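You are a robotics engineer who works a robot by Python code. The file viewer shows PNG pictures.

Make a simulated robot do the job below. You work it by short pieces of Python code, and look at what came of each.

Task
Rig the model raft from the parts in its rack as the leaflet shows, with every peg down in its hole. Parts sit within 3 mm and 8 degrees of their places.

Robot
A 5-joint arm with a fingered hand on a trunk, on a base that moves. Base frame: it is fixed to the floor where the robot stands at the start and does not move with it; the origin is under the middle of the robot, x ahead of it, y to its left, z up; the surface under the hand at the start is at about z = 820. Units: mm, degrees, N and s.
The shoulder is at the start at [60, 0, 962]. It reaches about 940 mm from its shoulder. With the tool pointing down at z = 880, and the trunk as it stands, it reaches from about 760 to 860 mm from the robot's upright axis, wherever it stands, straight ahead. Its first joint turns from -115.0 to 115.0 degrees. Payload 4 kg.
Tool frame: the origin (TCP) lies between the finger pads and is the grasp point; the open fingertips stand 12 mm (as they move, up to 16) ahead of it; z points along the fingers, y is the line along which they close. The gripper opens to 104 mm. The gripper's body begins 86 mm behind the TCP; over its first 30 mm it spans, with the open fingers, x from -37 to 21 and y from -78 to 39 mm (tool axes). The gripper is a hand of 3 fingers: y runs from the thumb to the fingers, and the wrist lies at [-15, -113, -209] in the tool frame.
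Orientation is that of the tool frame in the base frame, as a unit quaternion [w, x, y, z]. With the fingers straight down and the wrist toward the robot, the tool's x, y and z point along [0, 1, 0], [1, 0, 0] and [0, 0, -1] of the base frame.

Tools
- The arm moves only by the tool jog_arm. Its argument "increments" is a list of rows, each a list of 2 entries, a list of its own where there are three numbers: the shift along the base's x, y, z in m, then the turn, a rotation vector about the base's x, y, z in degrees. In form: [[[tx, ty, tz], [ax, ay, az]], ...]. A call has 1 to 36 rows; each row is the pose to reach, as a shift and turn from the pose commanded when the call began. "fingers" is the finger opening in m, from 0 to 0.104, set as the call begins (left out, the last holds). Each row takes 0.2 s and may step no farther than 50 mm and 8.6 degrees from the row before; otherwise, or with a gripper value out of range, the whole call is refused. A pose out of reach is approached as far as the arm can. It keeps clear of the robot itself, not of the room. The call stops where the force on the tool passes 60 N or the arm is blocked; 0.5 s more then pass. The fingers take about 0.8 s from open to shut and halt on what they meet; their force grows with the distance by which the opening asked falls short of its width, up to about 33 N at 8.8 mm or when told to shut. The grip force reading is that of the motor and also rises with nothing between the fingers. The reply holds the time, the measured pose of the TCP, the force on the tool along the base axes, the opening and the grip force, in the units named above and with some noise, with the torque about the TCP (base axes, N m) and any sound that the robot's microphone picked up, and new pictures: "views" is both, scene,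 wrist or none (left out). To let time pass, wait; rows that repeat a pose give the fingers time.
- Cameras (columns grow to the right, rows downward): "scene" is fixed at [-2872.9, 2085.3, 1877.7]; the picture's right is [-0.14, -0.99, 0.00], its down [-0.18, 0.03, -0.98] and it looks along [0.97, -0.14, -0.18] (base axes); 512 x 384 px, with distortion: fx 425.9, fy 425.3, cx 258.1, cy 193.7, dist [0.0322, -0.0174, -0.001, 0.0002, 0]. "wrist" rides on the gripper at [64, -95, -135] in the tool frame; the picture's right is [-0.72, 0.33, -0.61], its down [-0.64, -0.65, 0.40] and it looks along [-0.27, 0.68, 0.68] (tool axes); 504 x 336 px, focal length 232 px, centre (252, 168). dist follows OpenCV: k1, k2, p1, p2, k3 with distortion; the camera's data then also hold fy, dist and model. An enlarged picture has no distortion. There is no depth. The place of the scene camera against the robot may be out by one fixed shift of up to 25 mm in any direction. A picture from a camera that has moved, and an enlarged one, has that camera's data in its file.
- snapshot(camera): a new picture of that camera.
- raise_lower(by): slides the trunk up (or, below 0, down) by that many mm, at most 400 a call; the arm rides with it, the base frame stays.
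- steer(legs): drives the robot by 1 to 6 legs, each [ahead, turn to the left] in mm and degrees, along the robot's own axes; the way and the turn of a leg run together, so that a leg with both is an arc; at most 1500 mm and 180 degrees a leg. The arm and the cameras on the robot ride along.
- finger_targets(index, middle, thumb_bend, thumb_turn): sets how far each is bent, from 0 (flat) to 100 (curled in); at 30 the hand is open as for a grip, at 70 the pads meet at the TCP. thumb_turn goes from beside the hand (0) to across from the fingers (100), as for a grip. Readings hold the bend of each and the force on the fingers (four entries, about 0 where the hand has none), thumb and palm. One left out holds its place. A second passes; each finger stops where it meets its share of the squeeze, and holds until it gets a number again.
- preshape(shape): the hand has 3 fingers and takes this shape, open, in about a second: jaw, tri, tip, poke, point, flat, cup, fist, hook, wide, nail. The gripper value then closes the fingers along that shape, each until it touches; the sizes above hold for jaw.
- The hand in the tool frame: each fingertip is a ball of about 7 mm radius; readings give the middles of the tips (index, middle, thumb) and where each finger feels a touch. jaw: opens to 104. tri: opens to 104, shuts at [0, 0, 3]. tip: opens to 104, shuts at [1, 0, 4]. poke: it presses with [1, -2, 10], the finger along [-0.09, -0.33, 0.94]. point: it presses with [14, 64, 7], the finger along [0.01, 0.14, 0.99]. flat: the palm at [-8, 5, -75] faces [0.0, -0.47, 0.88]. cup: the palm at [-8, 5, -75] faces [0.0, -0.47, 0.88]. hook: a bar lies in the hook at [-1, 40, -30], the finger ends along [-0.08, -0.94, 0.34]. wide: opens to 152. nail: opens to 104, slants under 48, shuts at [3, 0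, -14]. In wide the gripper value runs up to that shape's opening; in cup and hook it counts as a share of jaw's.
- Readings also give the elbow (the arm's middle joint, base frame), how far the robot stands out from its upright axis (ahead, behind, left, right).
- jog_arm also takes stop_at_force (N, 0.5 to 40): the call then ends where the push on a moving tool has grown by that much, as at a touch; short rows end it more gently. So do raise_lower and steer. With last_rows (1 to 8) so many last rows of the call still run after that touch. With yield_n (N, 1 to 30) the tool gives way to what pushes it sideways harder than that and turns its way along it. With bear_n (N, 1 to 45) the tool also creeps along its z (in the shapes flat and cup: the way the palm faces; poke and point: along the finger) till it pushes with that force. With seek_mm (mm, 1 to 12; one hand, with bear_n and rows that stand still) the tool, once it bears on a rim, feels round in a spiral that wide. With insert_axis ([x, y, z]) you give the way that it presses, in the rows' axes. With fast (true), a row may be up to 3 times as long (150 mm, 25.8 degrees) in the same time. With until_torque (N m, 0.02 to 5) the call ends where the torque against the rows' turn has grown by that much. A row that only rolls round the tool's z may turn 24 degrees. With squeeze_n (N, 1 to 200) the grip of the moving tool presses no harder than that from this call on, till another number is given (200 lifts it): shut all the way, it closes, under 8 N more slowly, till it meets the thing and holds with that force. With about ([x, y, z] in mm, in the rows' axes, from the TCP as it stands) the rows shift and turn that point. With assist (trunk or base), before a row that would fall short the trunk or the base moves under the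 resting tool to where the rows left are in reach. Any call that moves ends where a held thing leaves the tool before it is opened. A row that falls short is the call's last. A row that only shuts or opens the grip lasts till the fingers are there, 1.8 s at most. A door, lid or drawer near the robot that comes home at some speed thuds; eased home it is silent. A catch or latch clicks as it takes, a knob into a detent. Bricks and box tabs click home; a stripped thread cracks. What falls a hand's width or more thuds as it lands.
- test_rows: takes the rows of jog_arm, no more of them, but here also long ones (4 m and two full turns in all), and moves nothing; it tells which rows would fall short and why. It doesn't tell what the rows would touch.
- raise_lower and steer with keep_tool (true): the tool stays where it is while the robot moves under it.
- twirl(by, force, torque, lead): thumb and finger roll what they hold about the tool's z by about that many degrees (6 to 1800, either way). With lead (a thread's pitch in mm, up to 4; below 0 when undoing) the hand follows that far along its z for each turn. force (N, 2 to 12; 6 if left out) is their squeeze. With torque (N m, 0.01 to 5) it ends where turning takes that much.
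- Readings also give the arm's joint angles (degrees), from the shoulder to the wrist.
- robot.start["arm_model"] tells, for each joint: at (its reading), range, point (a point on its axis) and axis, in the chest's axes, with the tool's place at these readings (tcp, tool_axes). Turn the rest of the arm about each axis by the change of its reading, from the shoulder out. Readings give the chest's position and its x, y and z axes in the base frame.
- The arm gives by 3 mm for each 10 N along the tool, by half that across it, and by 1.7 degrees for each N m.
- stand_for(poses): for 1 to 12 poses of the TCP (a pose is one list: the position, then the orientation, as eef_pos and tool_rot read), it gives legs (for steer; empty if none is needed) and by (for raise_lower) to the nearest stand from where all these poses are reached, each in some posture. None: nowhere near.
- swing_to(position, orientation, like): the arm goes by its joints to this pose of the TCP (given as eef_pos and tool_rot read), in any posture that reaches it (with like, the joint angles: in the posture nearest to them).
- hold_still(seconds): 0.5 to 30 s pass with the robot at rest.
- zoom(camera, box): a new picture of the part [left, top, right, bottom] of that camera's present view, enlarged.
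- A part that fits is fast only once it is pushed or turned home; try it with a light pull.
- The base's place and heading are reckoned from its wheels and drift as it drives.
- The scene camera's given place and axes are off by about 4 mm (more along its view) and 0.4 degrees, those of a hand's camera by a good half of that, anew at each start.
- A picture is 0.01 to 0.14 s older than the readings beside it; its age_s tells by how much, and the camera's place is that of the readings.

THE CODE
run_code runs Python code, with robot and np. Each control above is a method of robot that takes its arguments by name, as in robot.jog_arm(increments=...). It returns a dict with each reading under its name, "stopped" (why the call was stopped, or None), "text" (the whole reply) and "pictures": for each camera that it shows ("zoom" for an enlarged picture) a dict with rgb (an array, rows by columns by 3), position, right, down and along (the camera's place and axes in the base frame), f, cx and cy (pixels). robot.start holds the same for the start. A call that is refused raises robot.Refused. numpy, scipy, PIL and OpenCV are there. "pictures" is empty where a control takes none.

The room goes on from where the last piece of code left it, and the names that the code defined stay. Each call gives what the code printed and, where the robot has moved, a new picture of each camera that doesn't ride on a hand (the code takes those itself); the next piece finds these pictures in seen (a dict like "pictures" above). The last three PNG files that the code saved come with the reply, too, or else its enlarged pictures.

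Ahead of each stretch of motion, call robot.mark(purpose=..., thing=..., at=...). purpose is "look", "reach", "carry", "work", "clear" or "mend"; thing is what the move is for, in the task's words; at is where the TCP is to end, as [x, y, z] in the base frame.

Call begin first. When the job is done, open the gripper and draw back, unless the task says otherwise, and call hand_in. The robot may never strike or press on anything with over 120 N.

Request:
begin()

```text
The code runs in /workdir/runs/start0.
time: 0.0
eef_pos: [564.3, 368.3, 1202.1]
tool_rot: [0.0, 0.466, 0.885, 0.001]
contact_force: [0.1, -0.4, 0.1]
ft_torque: [-0.02, 0.0, -0.02]
opening: 103.4
grasp_force: 0.1
shape: jaw
bend: [30.0, 30.0, 30.0, 97.0]
finger forces: [0.1, 0.0, 0.0, 0.0, 0.0, 0.0]
fingertips: [[5.9, 58.7, 2.8], [-11.4, 59.0, 3.4], [0.0, -59.1, 1.9]]
joint angles: [-34.7, 28.9, 0.0, 38.4, 0.0, 75.7, 0.2]
elbow: [221.4, 116.2, 1241.1]
trunk travel left (down, up): [-475.0, 515.0]
robot x, y, heading: [3.0, -1.3, -0.2]
stands out: [638.0, 286.0, 416.0, 326.0]
chest position: [-0.6, -0.7, 961.9]
chest axes: [[1.0, 0.0, 0.0], [0.0, 1.0, -0.0002], [0.0, 0.0002, 1.0]]
at 0 s; pictures: scene
```

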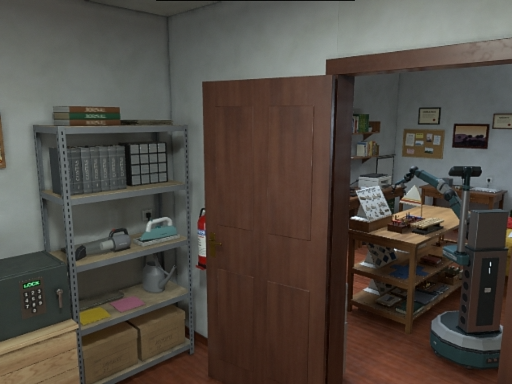

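```python
from PIL import Image
import json
print({k:v for k,v in robot.start.items() if k not in('pictures',)})
def save(p,name,scale=1):
    im=Image.fromarray(p['rgb'])
    if scale!=1: im=im.resize((int(im.width*scale),int(im.height*scale)),Image.LANCZOS)
    im.save(name)
r=robot.zoom(camera='scene',box=[345,160,465,250])
z=r['pictures']['zoom']; print({k:v for k,v in z.items() if k!='rgb'}, z['rgb'].shape)
save(z,'z1.png',2)
r=robot.snapshot(camera='wrist')
w=r['pictures']['wrist']; print({k:v for k,v in w.items() if k!='rgb'})
save(w,'w1.png',2)
```

```text
{'stopped': None, 'text': 'time: 0.0\neef_pos: [564.3, 368.3, 1202.1]\ntool_rot: [0.0, 0.466, 0.885, 0.001]\ncontact_force: [0.1, -0.4, 0.1]\nft_torque: [-0.02, 0.0, -0.02]\nopening: 103.4\ngrasp_force: 0.1\nshape: jaw\nbend: [30.0, 30.0, 30.0, 97.0]\nfinger forces: [0.1, 0.0, 0.0, 0.0, 0.0, 0.0]\nfingertips: [[5.9, 58.7, 2.8], [-11.4, 59.0, 3.4], [0.0, -59.1, 1.9]]\njoint angles: [-34.7, 28.9, 0.0, 38.4, 0.0, 75.7, 0.2]\nelbow: [221.4, 116.2, 1241.1]\ntrunk travel left (down, up): [-475.0, 515.0]\nrobot x, y, heading: [3.0, -1.3, -0.2]\nstands out: [638.0, 286.0, 416.0, 326.0]\nchest position: [-0.6, -0.7, 961.9]\nchest axes: [[1.0, 0.0, 0.0], [0.0, 1.0, -0.0002], [0.0, 0.0002, 1.0]]', 'time': 0.0, 'eef_pos': [564.3, 368.3, 1202.1], 'tool_rot': [0.0, 0.466, 0.885, 0.001], 'contact_force': [0.1, -0.4, 0.1], 'ft_torque': [-0.02, 0.0, -0.02], 'opening': 103.4, 'grasp_force': 0.1, 'shape': 'jaw', 'bend': [30.0, 30.0, 30.0, 97.0], 'finger forces': [0.1, 0.0, 0.0, 0.0, 0.0, 0.0], 'fingertips': [[5.9, 58.7, 2.8], [-11.4, 59.0, 3.4], [0.0, -59.1, 1.9]], 'joint angles': [-34.7, 28.9, 0.0, 38.4, 0.0, 75.7, 0.2], 'elbow': [221.4, 116.2, 1241.1], 'trunk travel left (down, up)': [-475.0, 515.0], 'robot x, y, heading': [3.0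, -1.3, -0.2], 'stands out': [638.0, 286.0, 416.0, 326.0], 'chest position': [-0.6, -0.7, 961.9], 'chest axes': [[1.0, 0.0, 0.0], [0.0, 1.0, -0.0002], [0.0, 0.0002, 1.0]], 'arm_model': {'at': [-34.66, 28.93, 0.0, 38.42, 0.0, 75.65, 0.23], 'range': [[-112.0, 112.0], [-18.0, 155.0], [0.0, 0.0], [2.0, 147.0], [0.0, 0.0], [-115.0, 115.0], [-172.0, 172.0]], 'point': [[60.0, -0.1, -99.9], [60.0, -0.2, 0.1], [100.5, 27.8, 89.2], [221.9, 111.7, 279.0], [296.2, 163.1, 357.2], [479.3, 289.6, 450.1], [513.9, 313.6, 394.2]], 'axis': [[0.0, 0.0002, -1.0], [-0.5686, 0.8226, 0.0001], [0.0, 0.0, 0.0], [-0.5686, 0.8226, 0.0001], [0.0, 0.0, 0.0], [-0.5686, 0.8226, 0.0001], [0.4951, 0.3424, -0.7986]], 'slides': [False, False, False, False, False, False, False], 'tcp': [564.0, 366.8, 241.0], 'tool_axes': [[-0.566, 0.8244, 0.0025], [0.8244, 0.566, 0.0001], [-0.0013, 0.0022, -1.0]]}}
{'position': array([-2872.9,  2085.3,  1877.7]), 'right': array([-0.1412, -0.99  ,  0.    ]), 'down': array([-0.1811,  0.0258, -0.9831]), 'along': array([ 0.9733, -0.1388, -0.1829]), 'f': 1817.5, 'cx': -367.8, 'cy': 143.5, 'age_s': 0.128} (384, 512, 3)
{'position': array([ 449.7,  364.4, 1339. ]), 'right': array([ 0.6763, -0.41  ,  0.6119]), 'down': array([-0.1752, -0.8965, -0.4071]), 'along': array([ 0.7155,  0.1682, -0.6782]), 'f': 232.5, 'cx': 252.0, 'cy': 168.0, 'age_s': 0.108}
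at 0 s; pictures: z1.png, w1.png
```

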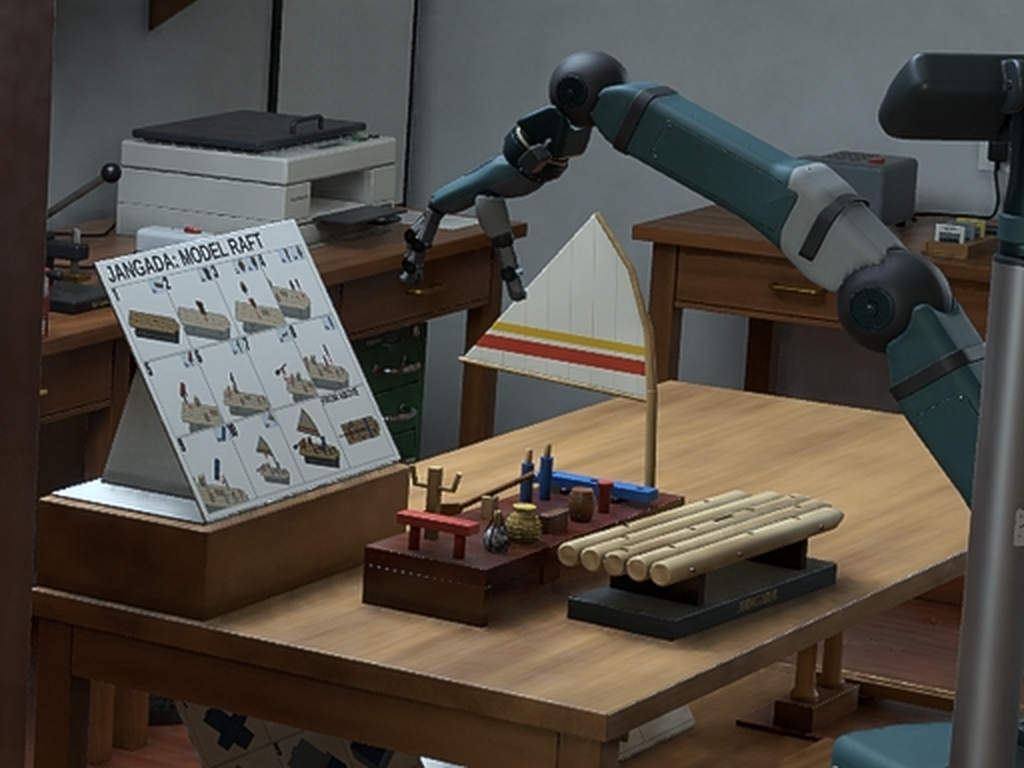

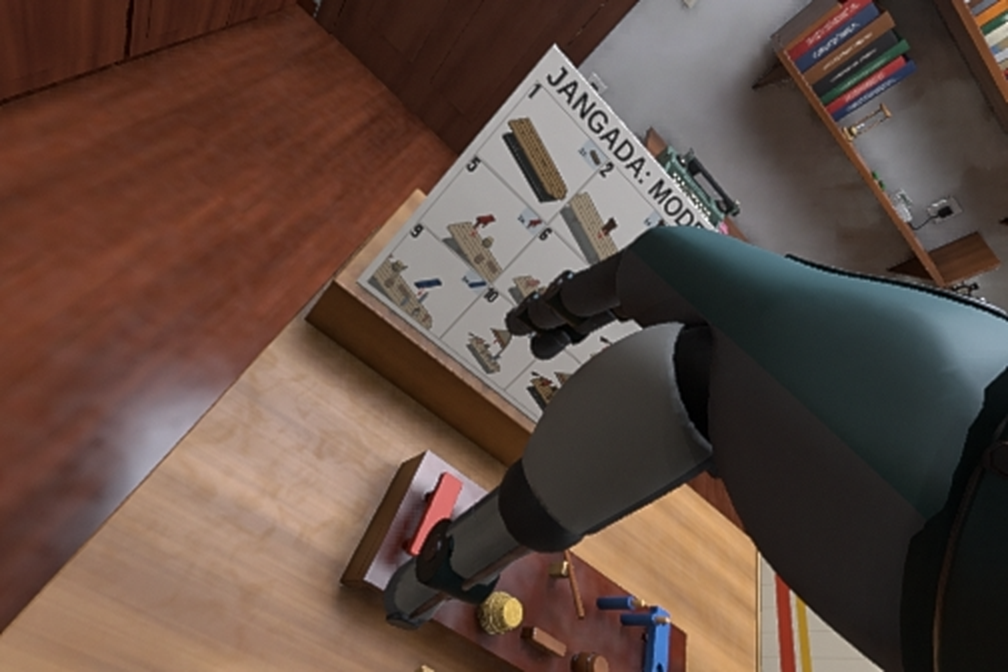

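```python
def zoom(cam,box,name,scale=2):
    r=robot.zoom(camera=cam,box=box); z=r['pictures']['zoom']; save(z,name,scale); return z
zl=zoom('scene',[350,182,400,224],'z1.png',2.5)
zr=zoom('scene',[383,205,433,242],'z2.png',2.5)
zf=zoom('scene',[403,208,453,245],'z3.png',2.5)
print(zl['rgb'].shape,zl['f'])
```

```text
(384, 512, 3) 3895.1
at 0 s; pictures: z1.png, z2.png, z3.png
```

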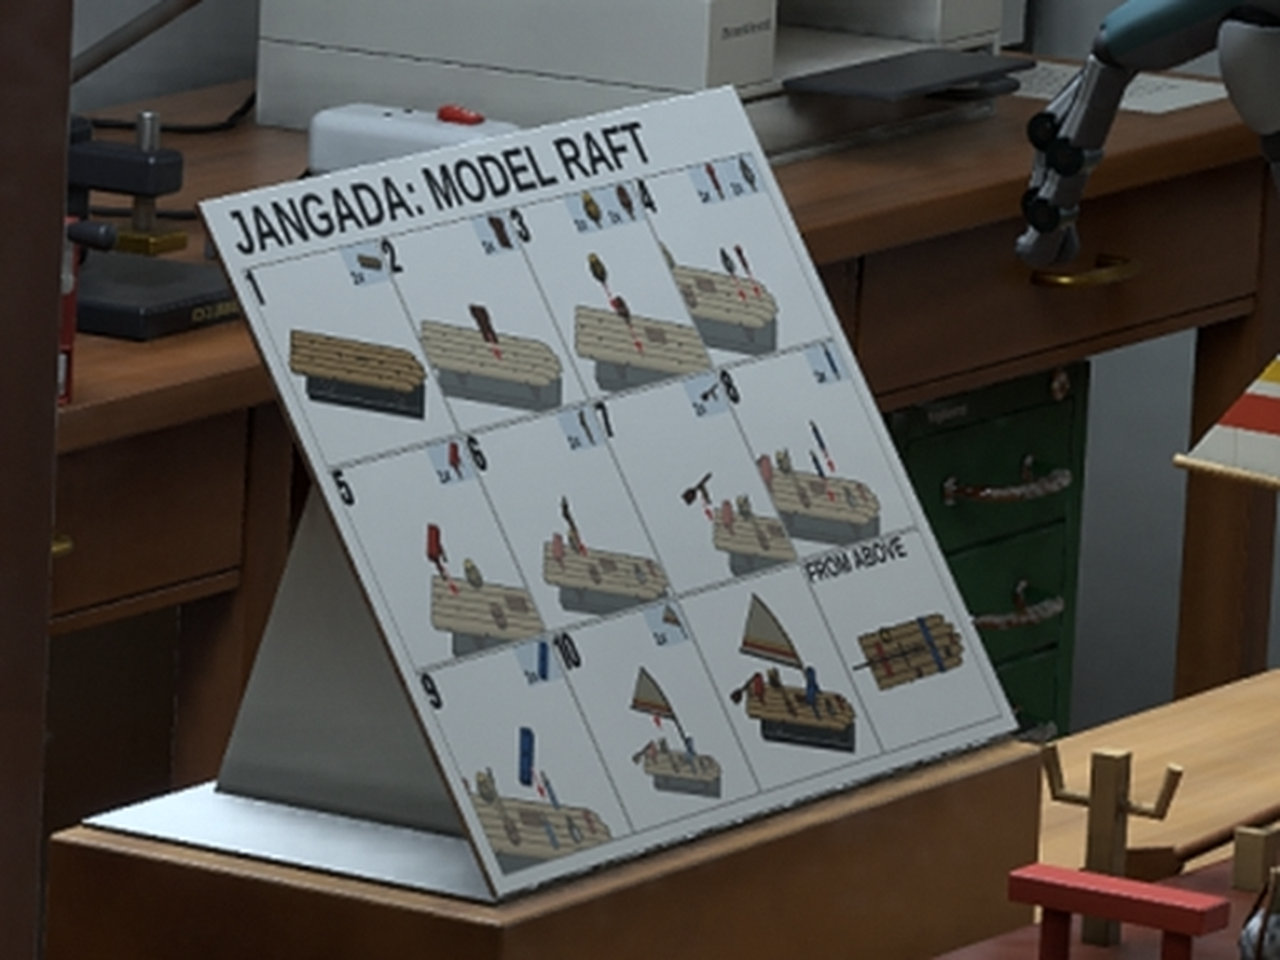

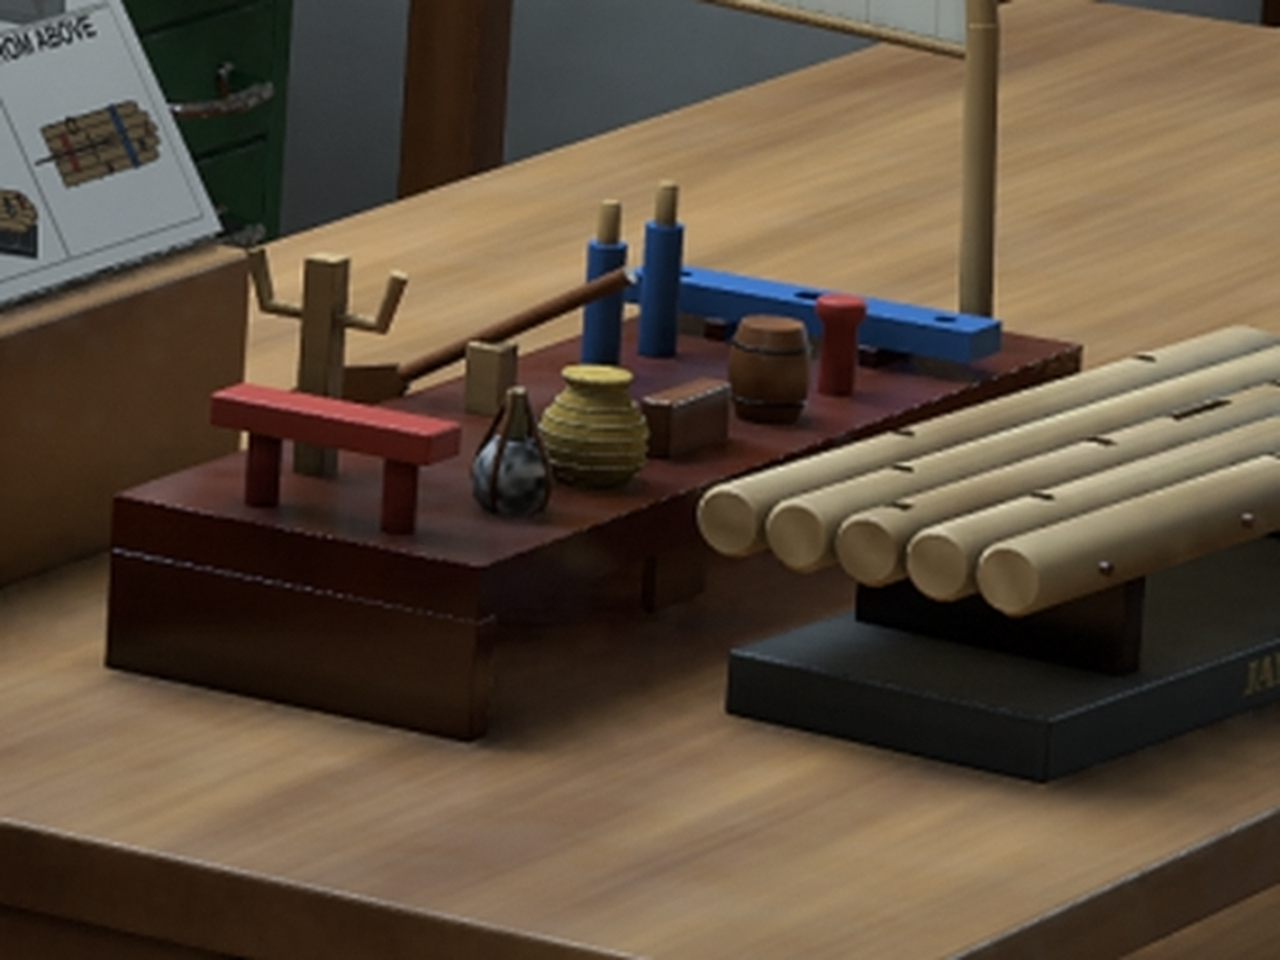

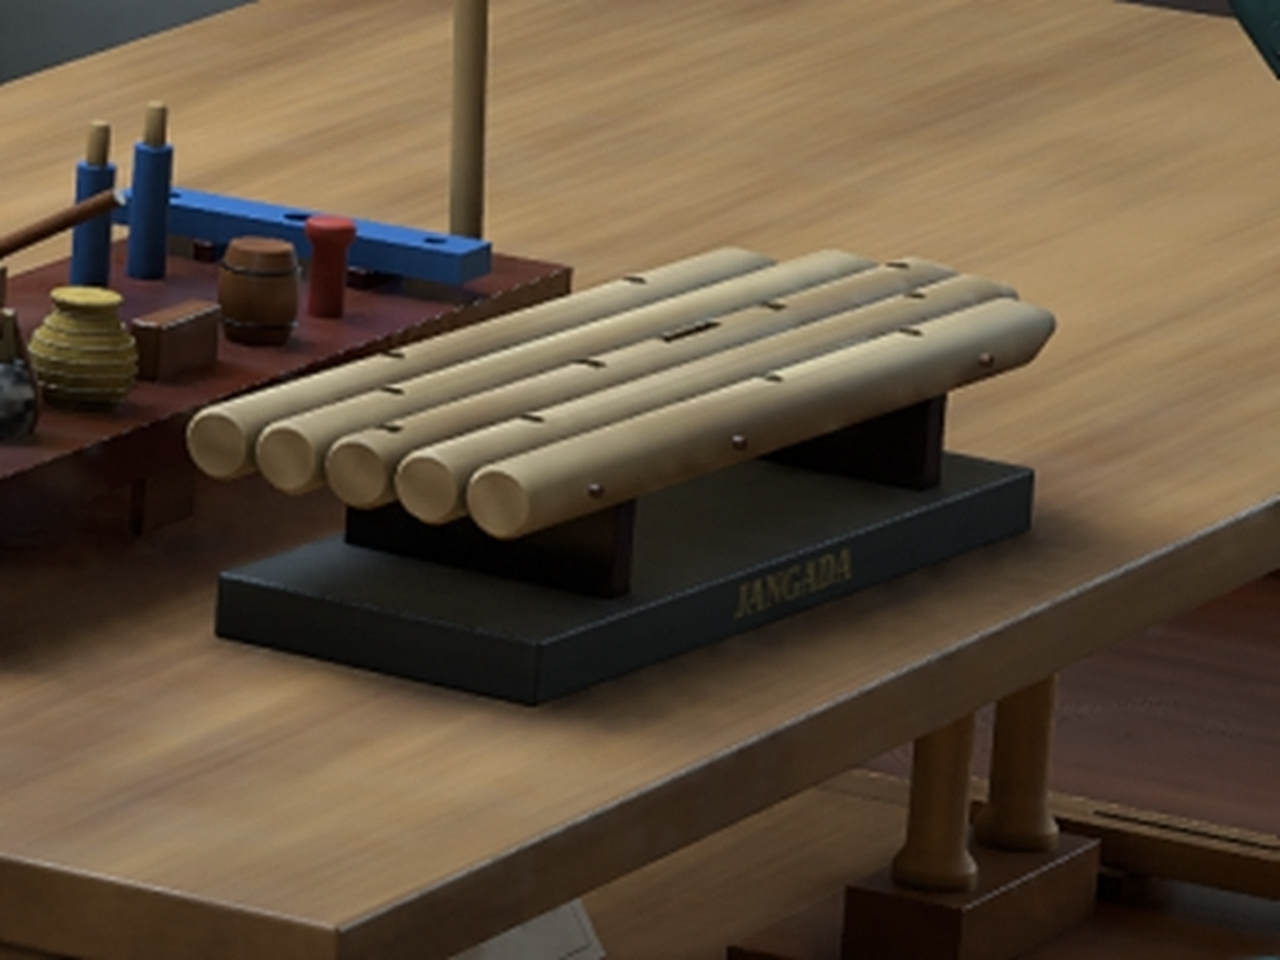

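```python
a=zoom('wrist',[232,34,352,114],'z1.png',2.5)
b=zoom('wrist',[180,85,300,165],'z2.png',2.5)
c=zoom('wrist',[200,135,320,215],'z3.png',2.5)
print(a['rgb'].shape,a['f'])
```

```text
(336, 504, 3) 976.6
at 0 s; pictures: z1.png, z2.png, z3.png
```

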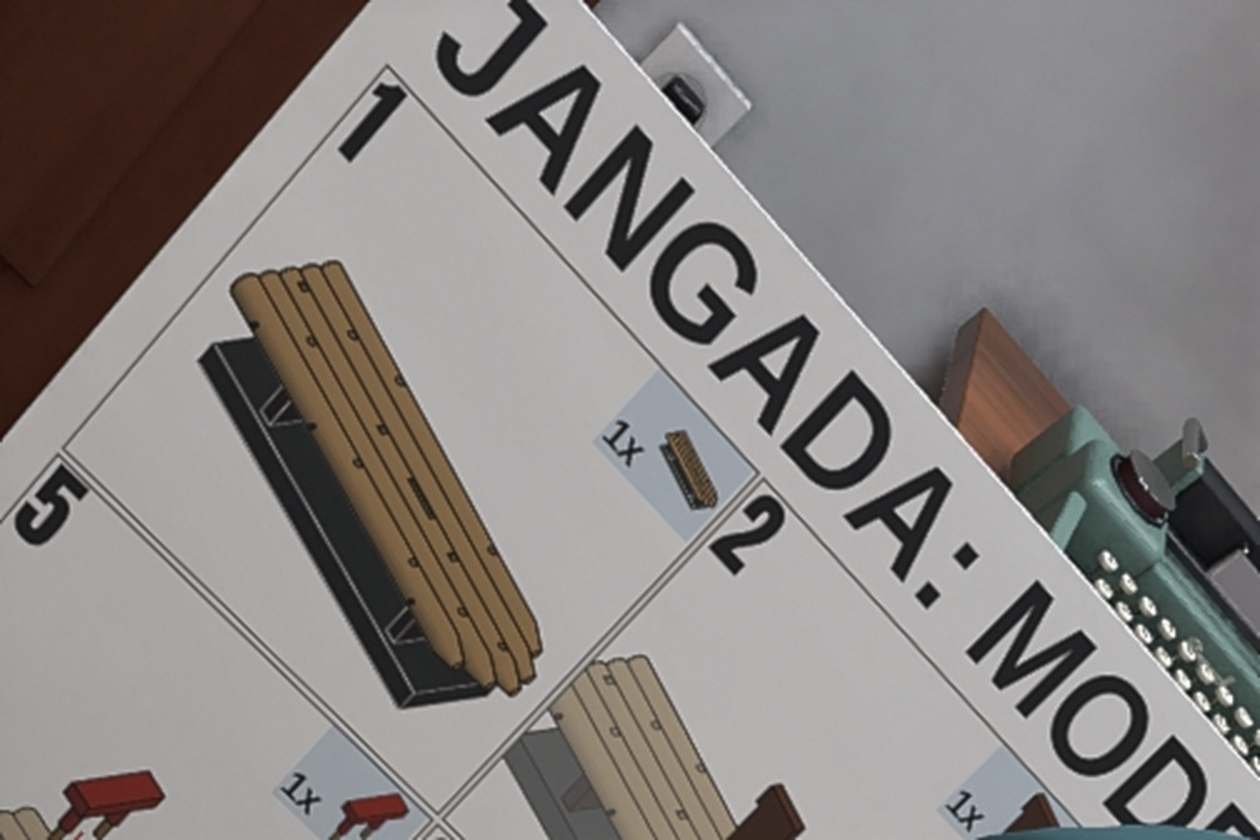

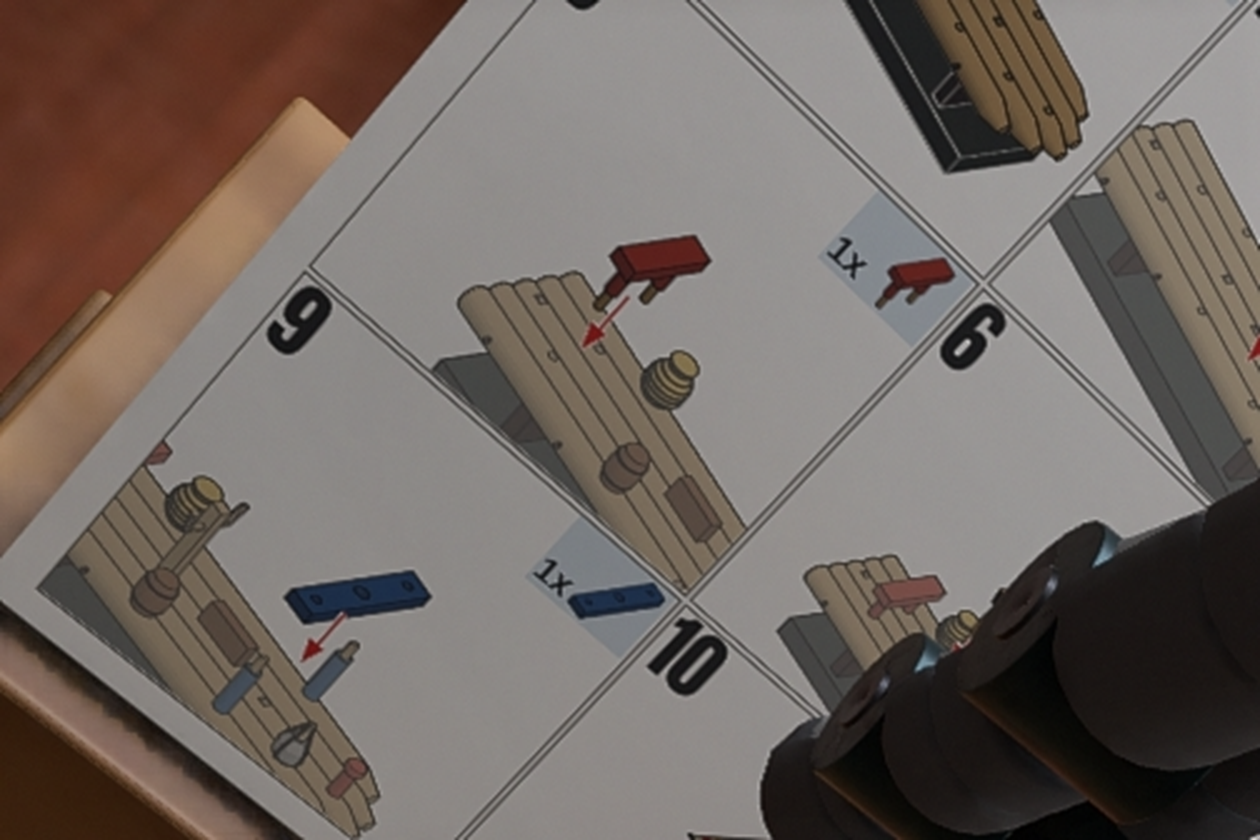

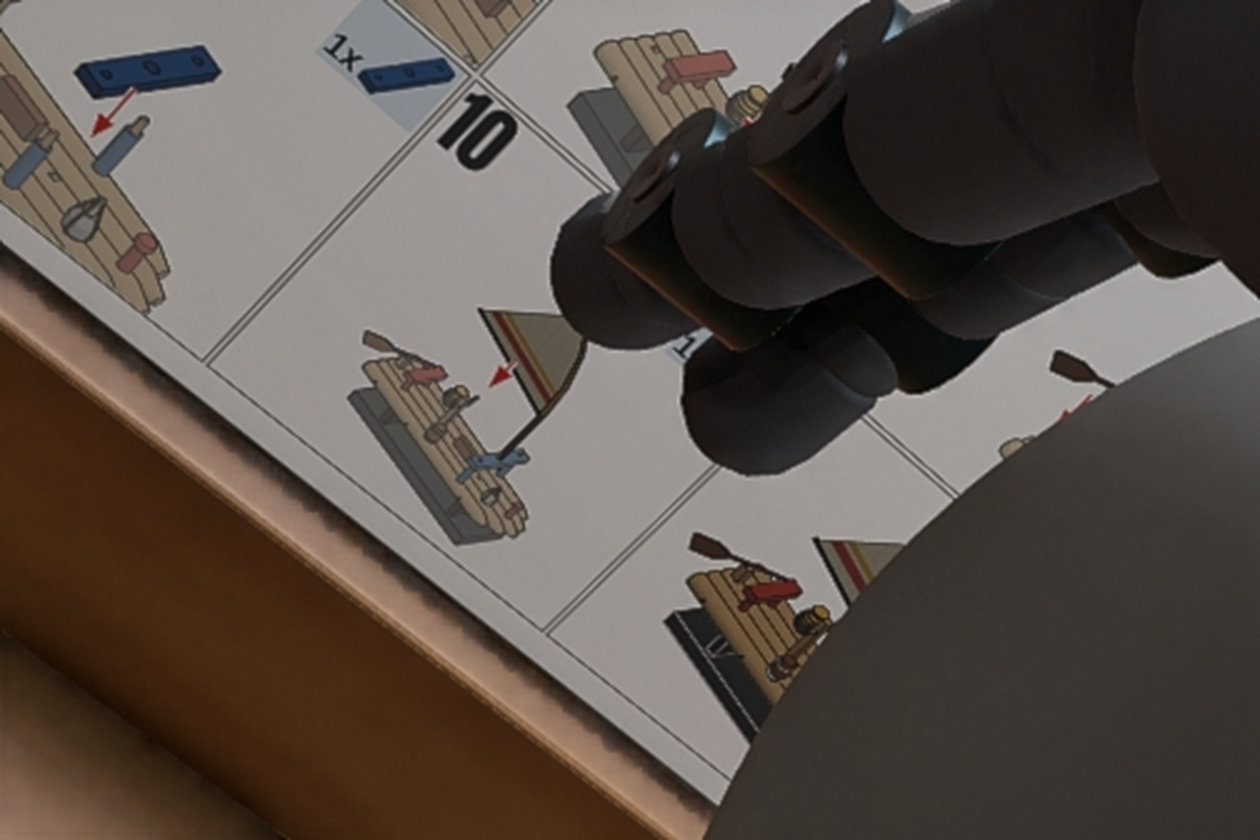

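```python
np.set_printoptions(precision=1,suppress=True,linewidth=160)
def ray(p,u,v,s=1):
    u=(u+0.5)/s-0.5 if s!=1 else u; v=(v+0.5)/s-0.5 if s!=1 else v
    d=np.array(p['along'])+np.array(p['right'])*(u-p['cx'])/p['f']+np.array(p['down'])*(v-p['cy'])/p['f']
    return np.array(p['position'],float),d/np.linalg.norm(d)
def onz(p,u,v,z,s=1):
    o,d=ray(p,u,v,s); return o+d*(z-o[2])/d[2]
def proj(p,X,s=1):
    X=np.array(X,float)-np.array(p['position'])
    zc=X@np.array(p['along'])
    u=p['cx']+p['f']*(X@np.array(p['right']))/zc; v=p['cy']+p['f']*(X@np.array(p['down']))/zc
    return np.stack([(u+0.5)*s-0.5,(v+0.5)*s-0.5],-1)
def tri(rays):
    A=np.zeros((3,3));b=np.zeros(3)
    for o,d in rays:
        M=np.eye(3)-np.outer(d,d);A+=M;b+=M@o
    X=np.linalg.solve(A,b)
    return X,[float(np.linalg.norm(np.cross(X-o,d))) for o,d in rays]
z0=z if False else None
z0=robot.zoom(camera='scene',box=[345,160,465,250])['pictures']['zoom']
for n,(u,v) in dict(tab_near=(608,714),tab_left=(33,588),tab_far=(672,381),tab_edge=(965,553),base1=(672,640),base2=(568,616),base3=(836,583),rack1=(485,625),rack2=(363,603),box1=(205,620),box2=(40,587)).items():
    print(n,onz(z0,u,v,820,2))
print('fingers',proj(z0,[564.3-59*0.8244,368.3-59*0.566,1200],2),proj(z0,[564.3+59*0.8244,368.3+59*0.566,1200],2))
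for n,(u,v) in dict(rack1=(341,582),box=(305,320)).items(): print(n,onz(w,u,v,820,2))
print(tri([ray(w,427,451,2),ray(z0,366,546,2)]))
print(tri([ray(w,556,44,2),ray(z0,95,261,2)]))
print(tri([ray(w,357,281,2),ray(z0,205,522,2)]))
print(tri([ray(w,511,610,2),ray(z0,523,505,2)]))
zz=zoom('scene',[330,140,512,384],'z1.png',2.5)
zz=zoom('wrist',[160,210,350,336],'z2.png',2.5)
```

```text
tab_near [318.4 306.6 820. ]
tab_left [844.6 700.5 820. ]
tab_far [1770.6 -563.5  820. ]
tab_edge [ 839.7 -406.   820. ]
base1 [552.5 110.3 820. ]
base2 [654.7 172.8 820. ]
base3 [ 739.2 -186.9  820. ]
rack1 [634.1 277.2 820. ]
rack2 [734.9 367.5 820. ]
box1 [694.6 563.7 820. ]
box2 [847.6 691.4 820. ]
fingers [509.1 294.9] [403.3 279.3]
rack1 [630.1 289.  820. ]
box [691.5 575.  820. ]
(array([736.5, 370.1, 884.6]), [2.9526152341800094, 2.9526152341797367])
(array([ 827.2,  652.3, 1189.1]), [1.3451895363894855, 1.3451895363897055])
(array([709.3, 565.1, 925.8]), [2.669522721310878, 2.6695227213110093])
(array([732.2, 195.1, 924.1]), [3.108626539709332, 3.1086265397093595])
at 0 s; pictures: z1.png, z2.png
```

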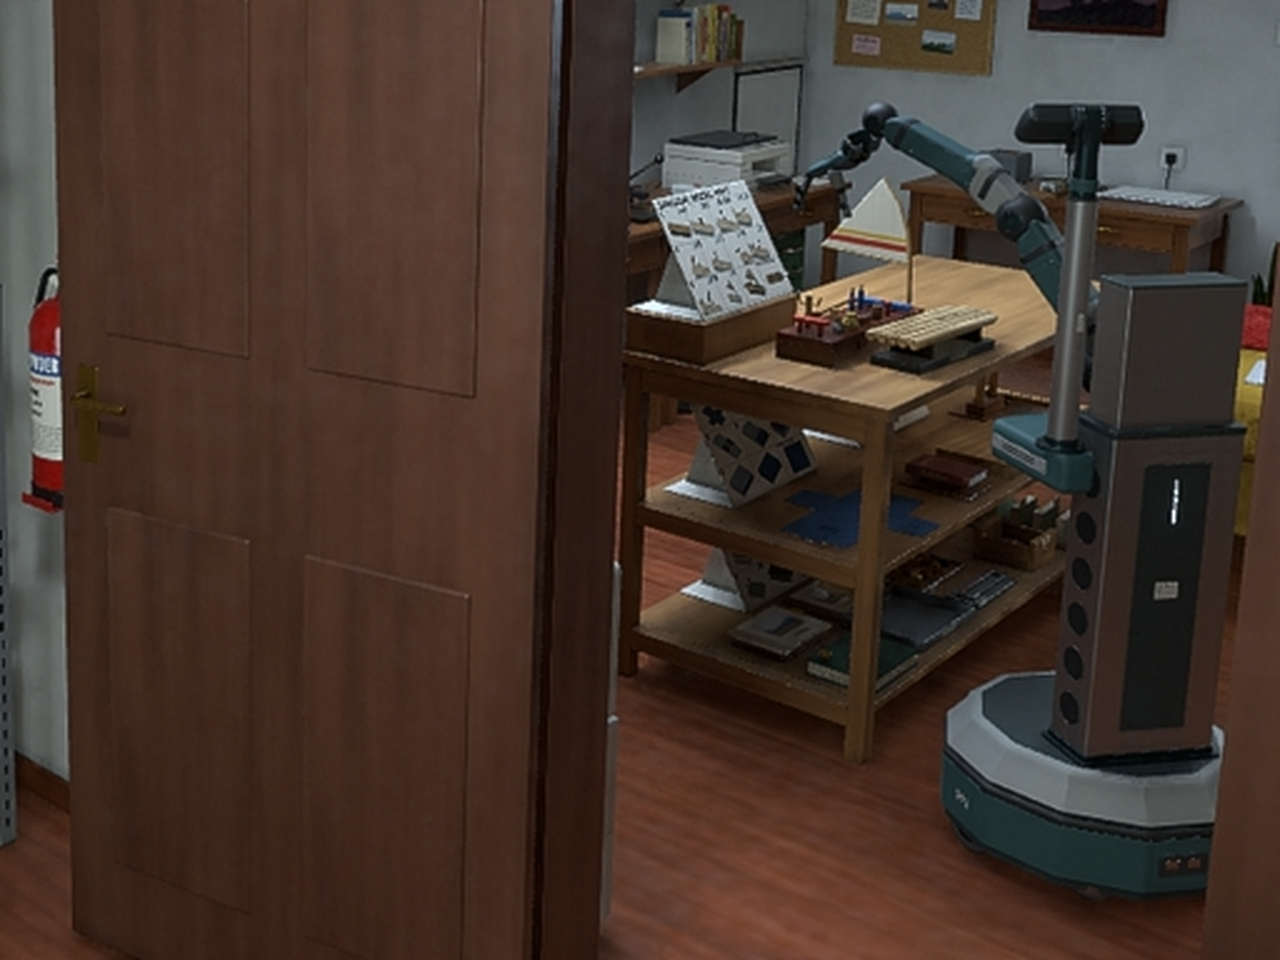

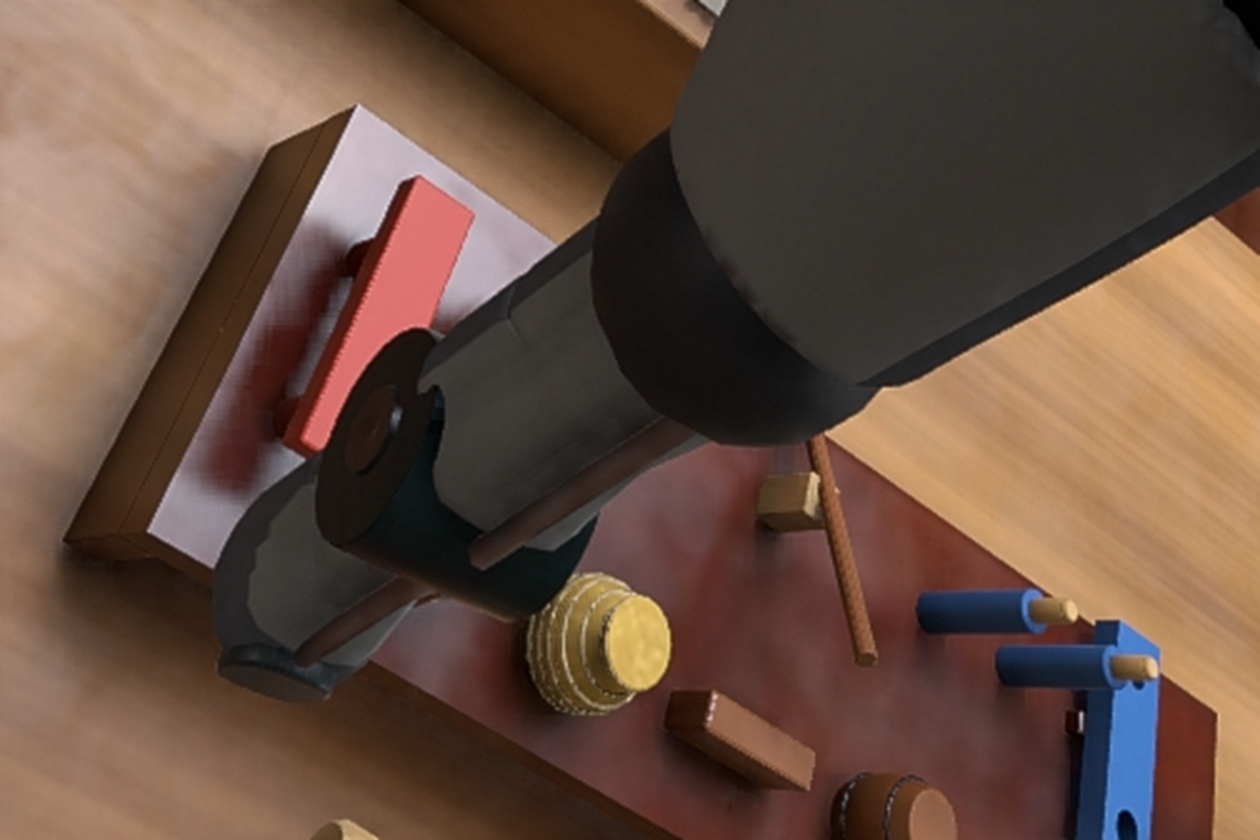

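```python
from scipy.spatial.transform import Rotation as Ro
def q2R(q): return Ro.from_quat([q[1],q[2],q[3],q[0]]).as_matrix()
def R2q(R):
    x,y,z_,w_=Ro.from_matrix(R).as_quat(); return [float(w_),float(x),float(y),float(z_)]
def Rz(a): return Ro.from_euler('z',a,degrees=True).as_matrix()
RD=np.array([[0,1,0],[1,0,0],[0,0,-1.]]).T
cur=robot.start
p0=np.array(cur['eef_pos']);R0=q2R(cur['tool_rot'])
def azim(p,sh=(60,0)):
    d=np.array(p[:2])-np.array(sh); return np.degrees(np.arctan2(d[1],d[0])-np.arcsin(15.2/np.linalg.norm(d)))
def row(p,R,p0,R0): return [list((np.array(p)-p0)/1000),list(Ro.from_matrix(R@R0.T).as_rotvec(degrees=True))]
for az in (0,35,90,105,-90):
  for r_,zz_ in ((400,930),(500,930),(600,930),(700,930),(780,930)):
    p=np.array([60,0,zz_])+Rz(az)@np.array([r_,15.2,0])
    t=robot.test_rows(increments=[row(p,Rz(az)@RD,p0,R0)])
    print(az,r_,t['text'][:260].replace('\n',' | '))
print(t.keys())
```

```text
0 400 would fall short: row 1 (row 1: the arm can't take that pose from this posture; short by 308.0 mm and 25.0 degrees; another posture of the arm reaches the last pose; with assist the robot looks for a place from which the rows are in reach) | fingertips at the la
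0 500 every row is in reach | fingertips at the last pose, as now bent (base frame): [[618.0, 20.0, 928.0], [619.0, 3.0, 927.0], [501.0, 14.0, 929.0]]
0 600 every row is in reach | fingertips at the last pose, as now bent (base frame): [[718.0, 20.0, 928.0], [719.0, 3.0, 927.0], [601.0, 14.0, 929.0]]
0 700 every row is in reach | fingertips at the last pose, as now bent (base frame): [[818.0, 20.0, 928.0], [819.0, 3.0, 927.0], [701.0, 14.0, 929.0]]
0 780 every row is in reach | fingertips at the last pose, as now bent (base frame): [[898.0, 20.0, 928.0], [899.0, 3.0, 927.0], [781.0, 14.0, 929.0]]
35 400 every row is in reach | fingertips at the last pose, as now bent (base frame): [[423.0, 279.0, 928.0], [433.0, 265.0, 927.0], [330.0, 207.0, 929.0]]
35 500 every row is in reach | fingertips at the last pose, as now bent (base frame): [[505.0, 336.0, 928.0], [515.0, 323.0, 927.0], [412.0, 264.0, 929.0]]
35 600 every row is in reach | fingertips at the last pose, as now bent (base frame): [[587.0, 393.0, 928.0], [597.0, 380.0, 927.0], [494.0, 321.0, 929.0]]
35 700 every row is in reach | fingertips at the last pose, as now bent (base frame): [[668.0, 451.0, 928.0], [679.0, 438.0, 927.0], [576.0, 379.0, 929.0]]
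35 780 every row is in reach | fingertips at the last pose, as now bent (base frame): [[734.0, 497.0, 928.0], [745.0, 483.0, 927.0], [642.0, 425.0, 929.0]]
90 400 would fall short: row 1 (row 1: the arm can't take that pose from this posture; short by 500.0 mm and 49.0 degrees; another posture of the arm reaches the last pose; with assist the robot looks for a place from which the rows are in reach) | fingertips at the la
90 500 would fall short: row 1 (row 1: the arm can't take that pose from this posture; short by 437.0 mm and 41.0 degrees; another posture of the arm reaches the last pose; with assist the robot looks for a place from which the rows are in reach) | fingertips at the la
90 600 every row is in reach | fingertips at the last pose, as now bent (base frame): [[39.0, 657.0, 928.0], [56.0, 658.0, 927.0], [45.0, 540.0, 929.0]]
90 700 every row is in reach | fingertips at the last pose, as now bent (base frame): [[39.0, 757.0, 928.0], [56.0, 758.0, 927.0], [45.0, 640.0, 929.0]]
90 780 every row is in reach | fingertips at the last pose, as now bent (base frame): [[39.0, 837.0, 928.0], [56.0, 838.0, 927.0], [45.0, 720.0, 929.0]]
105 400 would fall short: row 1 (row 1: the arm can't take that pose from this posture; short by 617.0 mm and 65.0 degrees; another posture of the arm reaches the last pose; with assist the robot looks for a place from which the rows are in reach) | fingertips at the la
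105 500 would fall short: row 1 (row 1: the arm can't take that pose from this posture; short by 604.0 mm and 61.0 degrees; another posture of the arm reaches the last pose; with assist the robot looks for a place from which the rows are in reach) | fingertips at the la
105 600 would fall short: row 1 (row 1: the arm would meet the robot's body; short by 21.0 mm and 2.0 degrees; the last pose is in reach with the trunk moved by 250.0 mm; with assist the robot looks for a place from which the rows are in reach) | fingertips at the last 
105 700 would fall short: row 1 (row 1: the arm would meet the robot's body; short by 29.0 mm and 2.0 degrees; the last pose is in reach with the trunk moved by 150.0 mm; with assist the robot looks for a place from which the rows are in reach) | fingertips at the last 
105 780 would fall short: row 1 (row 1: the arm can't take that pose from this posture; short by 492.0 mm and 40.0 degrees; another posture of the arm reaches the last pose; with assist the robot looks for a place from which the rows are in reach) | fingertips at the la
-90 400 would fall short: row 1 (row 1: the arm can't take that pose from this posture; short by 914.0 mm and 121.0 degrees; another posture of the arm reaches the last pose; with assist the robot looks for a place from which the rows are in reach) | fingertips at the l
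-90 500 would fall short: row 1 (row 1: the arm can't take that pose from this posture; short by 995.0 mm and 122.0 degrees; another posture of the arm reaches the last pose; with assist the robot looks for a place from which the rows are in reach) | fingertips at the l
-90 600 would fall short: row 1 (row 1: the arm can't take that pose from this posture; short by 1068.0 mm and 121.0 degrees; another posture of the arm reaches the last pose; with assist the robot looks for a place from which the rows are in reach) | fingertips at the 
-90 700 would fall short: row 1 (row 1: the arm can't take that pose from this posture; short by 1144.0 mm and 120.0 degrees; another posture of the arm reaches the last pose; with assist the robot looks for a place from which the rows are in reach) | fingertips at the 
-90 780 would fall short: row 1 (row 1: the arm can't take that pose from this posture; short by 1202.0 mm and 119.0 degrees; another posture of the arm reaches the last pose; with assist the robot looks for a place from which the rows are in reach) | fingertips at the 
dict_keys(['stopped', 'text', 'would fall short', 'fingertips at the last pose, as now bent (base frame)', 'pictures'])
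at 0 s; pictures: scene
```

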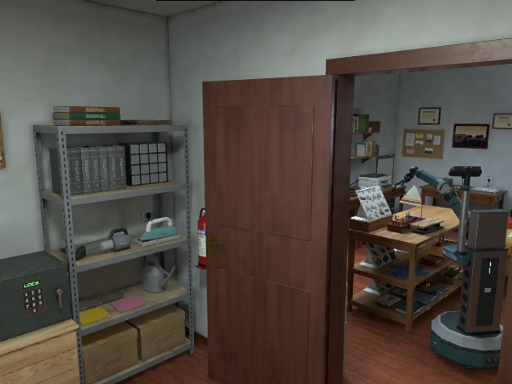

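```python
off=np.array([-3.5,11.5,0])
def height(p,X,u,v,s):
    o,d=ray(p,u,v,s); t=((X[:2]-o[:2])@d[:2])/(d[:2]@d[:2]); return (o+t*d)[2]
b=onz(zr,107,665,820,2.5); print('rack top',height(zr,b,113,497,2.5)); b=onz(zr,480,741,820,2.5); print(height(zr,b,487,567,2.5))
ZR=880
P0={}
for n,(u,v,vt) in dict(benchA=(262,502,395),benchB=(398,529,425),cross=(315,470,258),anchor=(511,508,388),basket=(594,478,373),board=(686,448,392),barrel=(768,413,323),bollard=(837,391,302),oar=(490,411,345),postA=(600,364,203),postB=(656,352,184),mast=(976,320,0),c1=(113,497,497),c2=(487,567,567),c3=(1082,345,345)).items():
    X=onz(zr,u,v,ZR,2.5); P0[n]=X+off; print(n,X+off,'top',round(height(zr,X,u,vt,2.5)))
b=onz(zf,537,706,820,2.5); print('plinth',height(zf,b,540,645,2.5))
print([onz(zf,*uv,820,2.5)+off for uv in ((216,636),(537,706),(1030,528))])
for ZD in (895,900,905):
  print(ZD)
  for n,uv in dict(oar=(393,428),benchA=(393,389),benchB=(531,417),basket=(393,353),cross=(592,362),barrel=(772,377),slot=(691,330),mast=(773,305),postA=(635,279),postB=(910,330),anchor=(914,294),bollard=(897,264)).items():
    print('  ',n,onz(zf,*uv,ZD,2.5)+off)
X=P0['mast']-off
print('sail top',height(z0,X,597,211,2),'boom',height(z0,X,650,397,2))
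for zb in (1000,1020,1040): print(onz(z0,460,358,zb,2)+off)
```

```text
rack top 881.9674826582794
882.6498576382534
benchA [726.8 326.4 880. ] top 919
benchB [684.3 295.7 880. ] top 918
cross [767.3 287.  880. ] top 958
anchor [706.3 242.3 880. ] top 924
basket [742.2 192.6 880. ] top 919
board [778.4 138.6 880. ] top 901
barrel [823.   83.4 880. ] top 914
bollard [850.7  41.5 880. ] top 914
oar [840.3 183.6 880. ] top 905
postA [902.3 108.9 880. ] top 942
postB [917.  79. 880.] top 945
mast [947.7 -66.6 880. ] top 1004
c1 [741.  376.1 880. ] top 880
c2 [630.9 288.8 880. ] top 880
c3 [904.7 -85.9 880. ] top 880
plinth 841.6478705644402
[array([642.6, 189.2, 820. ]), array([544. , 123.3, 820. ]), array([ 736.6, -175.3,  820. ])]
895
   oar [636. 132. 895.]
   benchA [687.2 104.4 895. ]
   benchB [643.4  76.2 895. ]
   basket [735.7  78.2 895. ]
   cross [713.4  14.1 895. ]
   barrel [684.1 -38.2 895. ]
   slot [752.1 -46.  895. ]
   mast [782.8 -95.6 895. ]
   postA [826.9 -66.4 895. ]
   postB [ 740.9 -124.7  895. ]
   anchor [ 791.  -155.9  895. ]
   bollard [ 834.8 -175.   895. ]
900
   oar [618.1 141.9 900. ]
   benchA [669.  114.5 900. ]
   benchB [625.5  86.5 900. ]
   basket [717.3  88.5 900. ]
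   cross [695.1  24.7 900. ]
   barrel [666.  -27.3 900. ]
   slot [733.6 -35.1 900. ]
   mast [764.1 -84.4 900. ]
   postA [808.1 -55.4 900. ]
   postB [ 722.5 -113.4  900. ]
   anchor [ 772.3 -144.4  900. ]
   bollard [ 815.9 -163.5  900. ]
905
   oar [600.2 151.9 905. ]
   benchA [650.9 124.6 905. ]
   benchB [607.6  96.7 905. ]
   basket [698.9  98.7 905. ]
   cross [676.8  35.3 905. ]
   barrel [647.9 -16.5 905. ]
   slot [715.2 -24.2 905. ]
   mast [745.5 -73.3 905. ]
   postA [789.2 -44.4 905. ]
   postB [ 704.1 -102.1  905. ]
   anchor [ 753.7 -133.   905. ]
   bollard [ 797.1 -151.9  905. ]
sail top 1200.8746009579804 boom 987.8296368715181
[1136.3   81.3 1000. ]
[1044.9  127.2 1020. ]
[ 953.4  173.1 1040. ]
at 0 s; pictures: none, as the robot has not moved
```

```python
import cv2
from PIL import ImageDraw
LTL=np.array([827.2,652.3,1189.1]);LBL=np.array([709.3,565.1,925.8])
LBR=onz(z0,400,462,925.8,2)+off;LTR=LBR+LTL-LBL
print(LBR,LTR,onz(z0,295,220,1189,2)+off)
zs=zoom('scene',[430,200,512,384],'z2.png',2)
# camera in tool frame
Rc0=np.stack([w['right'],w['down'],w['along']],1)
RTC=R0.T@Rc0; PTC=R0.T@(np.array(w['position'])-p0); print(PTC,np.round(RTC,3).tolist())
def camat(p,R):
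    Rc=R@RTC; return dict(position=np.array(p)+R@PTC,right=Rc[:,0],down=Rc[:,1],along=Rc[:,2],f=232.5,cx=252,cy=168)
handpoly=[(504,336),(424,336),(403,300),(356,238),(345,240),(283,277),(252,284),(208,314),(193,300),(205,270),(262,228),(270,200),(285,183),(252,160),(285,135),(328,112),(504,155)]
RAFT=[(540,140,906),(648,210,906),(855,-120,906),(745,-195,906)]
RACK=[(741,376,882),(631,289,882),(905,-86,882),(1015,1,882)]
def sim(poses,name='z1.png'):
    W=Image.new('RGB',(504*3,336*((len(poses)+2)//3)),'white')
    for i,(p,R) in enumerate(poses):
        im=Image.new('RGB',(504,336),(230,230,230));d=ImageDraw.Draw(im);c=camat(p,R)
        for P,col in ((RAFT,'orange'),(RACK,'brown'),([LTL,LTR,LBR,LBL],'blue')):
            P=np.array(P,float)
            if ((P-c['position'])@c['along']).min()>10: d.polygon([tuple(x) for x in proj(c,P)],fill=col)
        d.polygon(handpoly,outline='black');d.text((5,5),str(np.round(p)),fill='black');d.rectangle([0,0,503,335],outline='black')
        W.paste(im,(504*(i%3),336*(i//3)))
    W.save(name)
def down(sh,az,r_,z_): return np.array([sh[0],sh[1],z_])+Rz(az)@np.array([r_,15.2,0]),Rz(az)@RD
poses=[(Rz(a)@p0,Rz(a)@R0) for a in (-15,-25,-35)]
sh=(217,-315)
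poses+=[down(sh,*a) for a in ((5,560,1150),(15,540,1100),(22,540,1060),(30,580,1050),(36,650,1020),(41,715,980))]
sim(poses)
```

```text
[931.8 248.8 925.8] [1049.7  336.  1189.1] [1041.6  340.7 1189. ]
[  61.8  -96.5 -137. ] [[-0.72, -0.64, -0.267], [0.327, -0.652, 0.684], [-0.612, 0.405, 0.679]]
at 0 s; pictures: z2.png, z1.png
```

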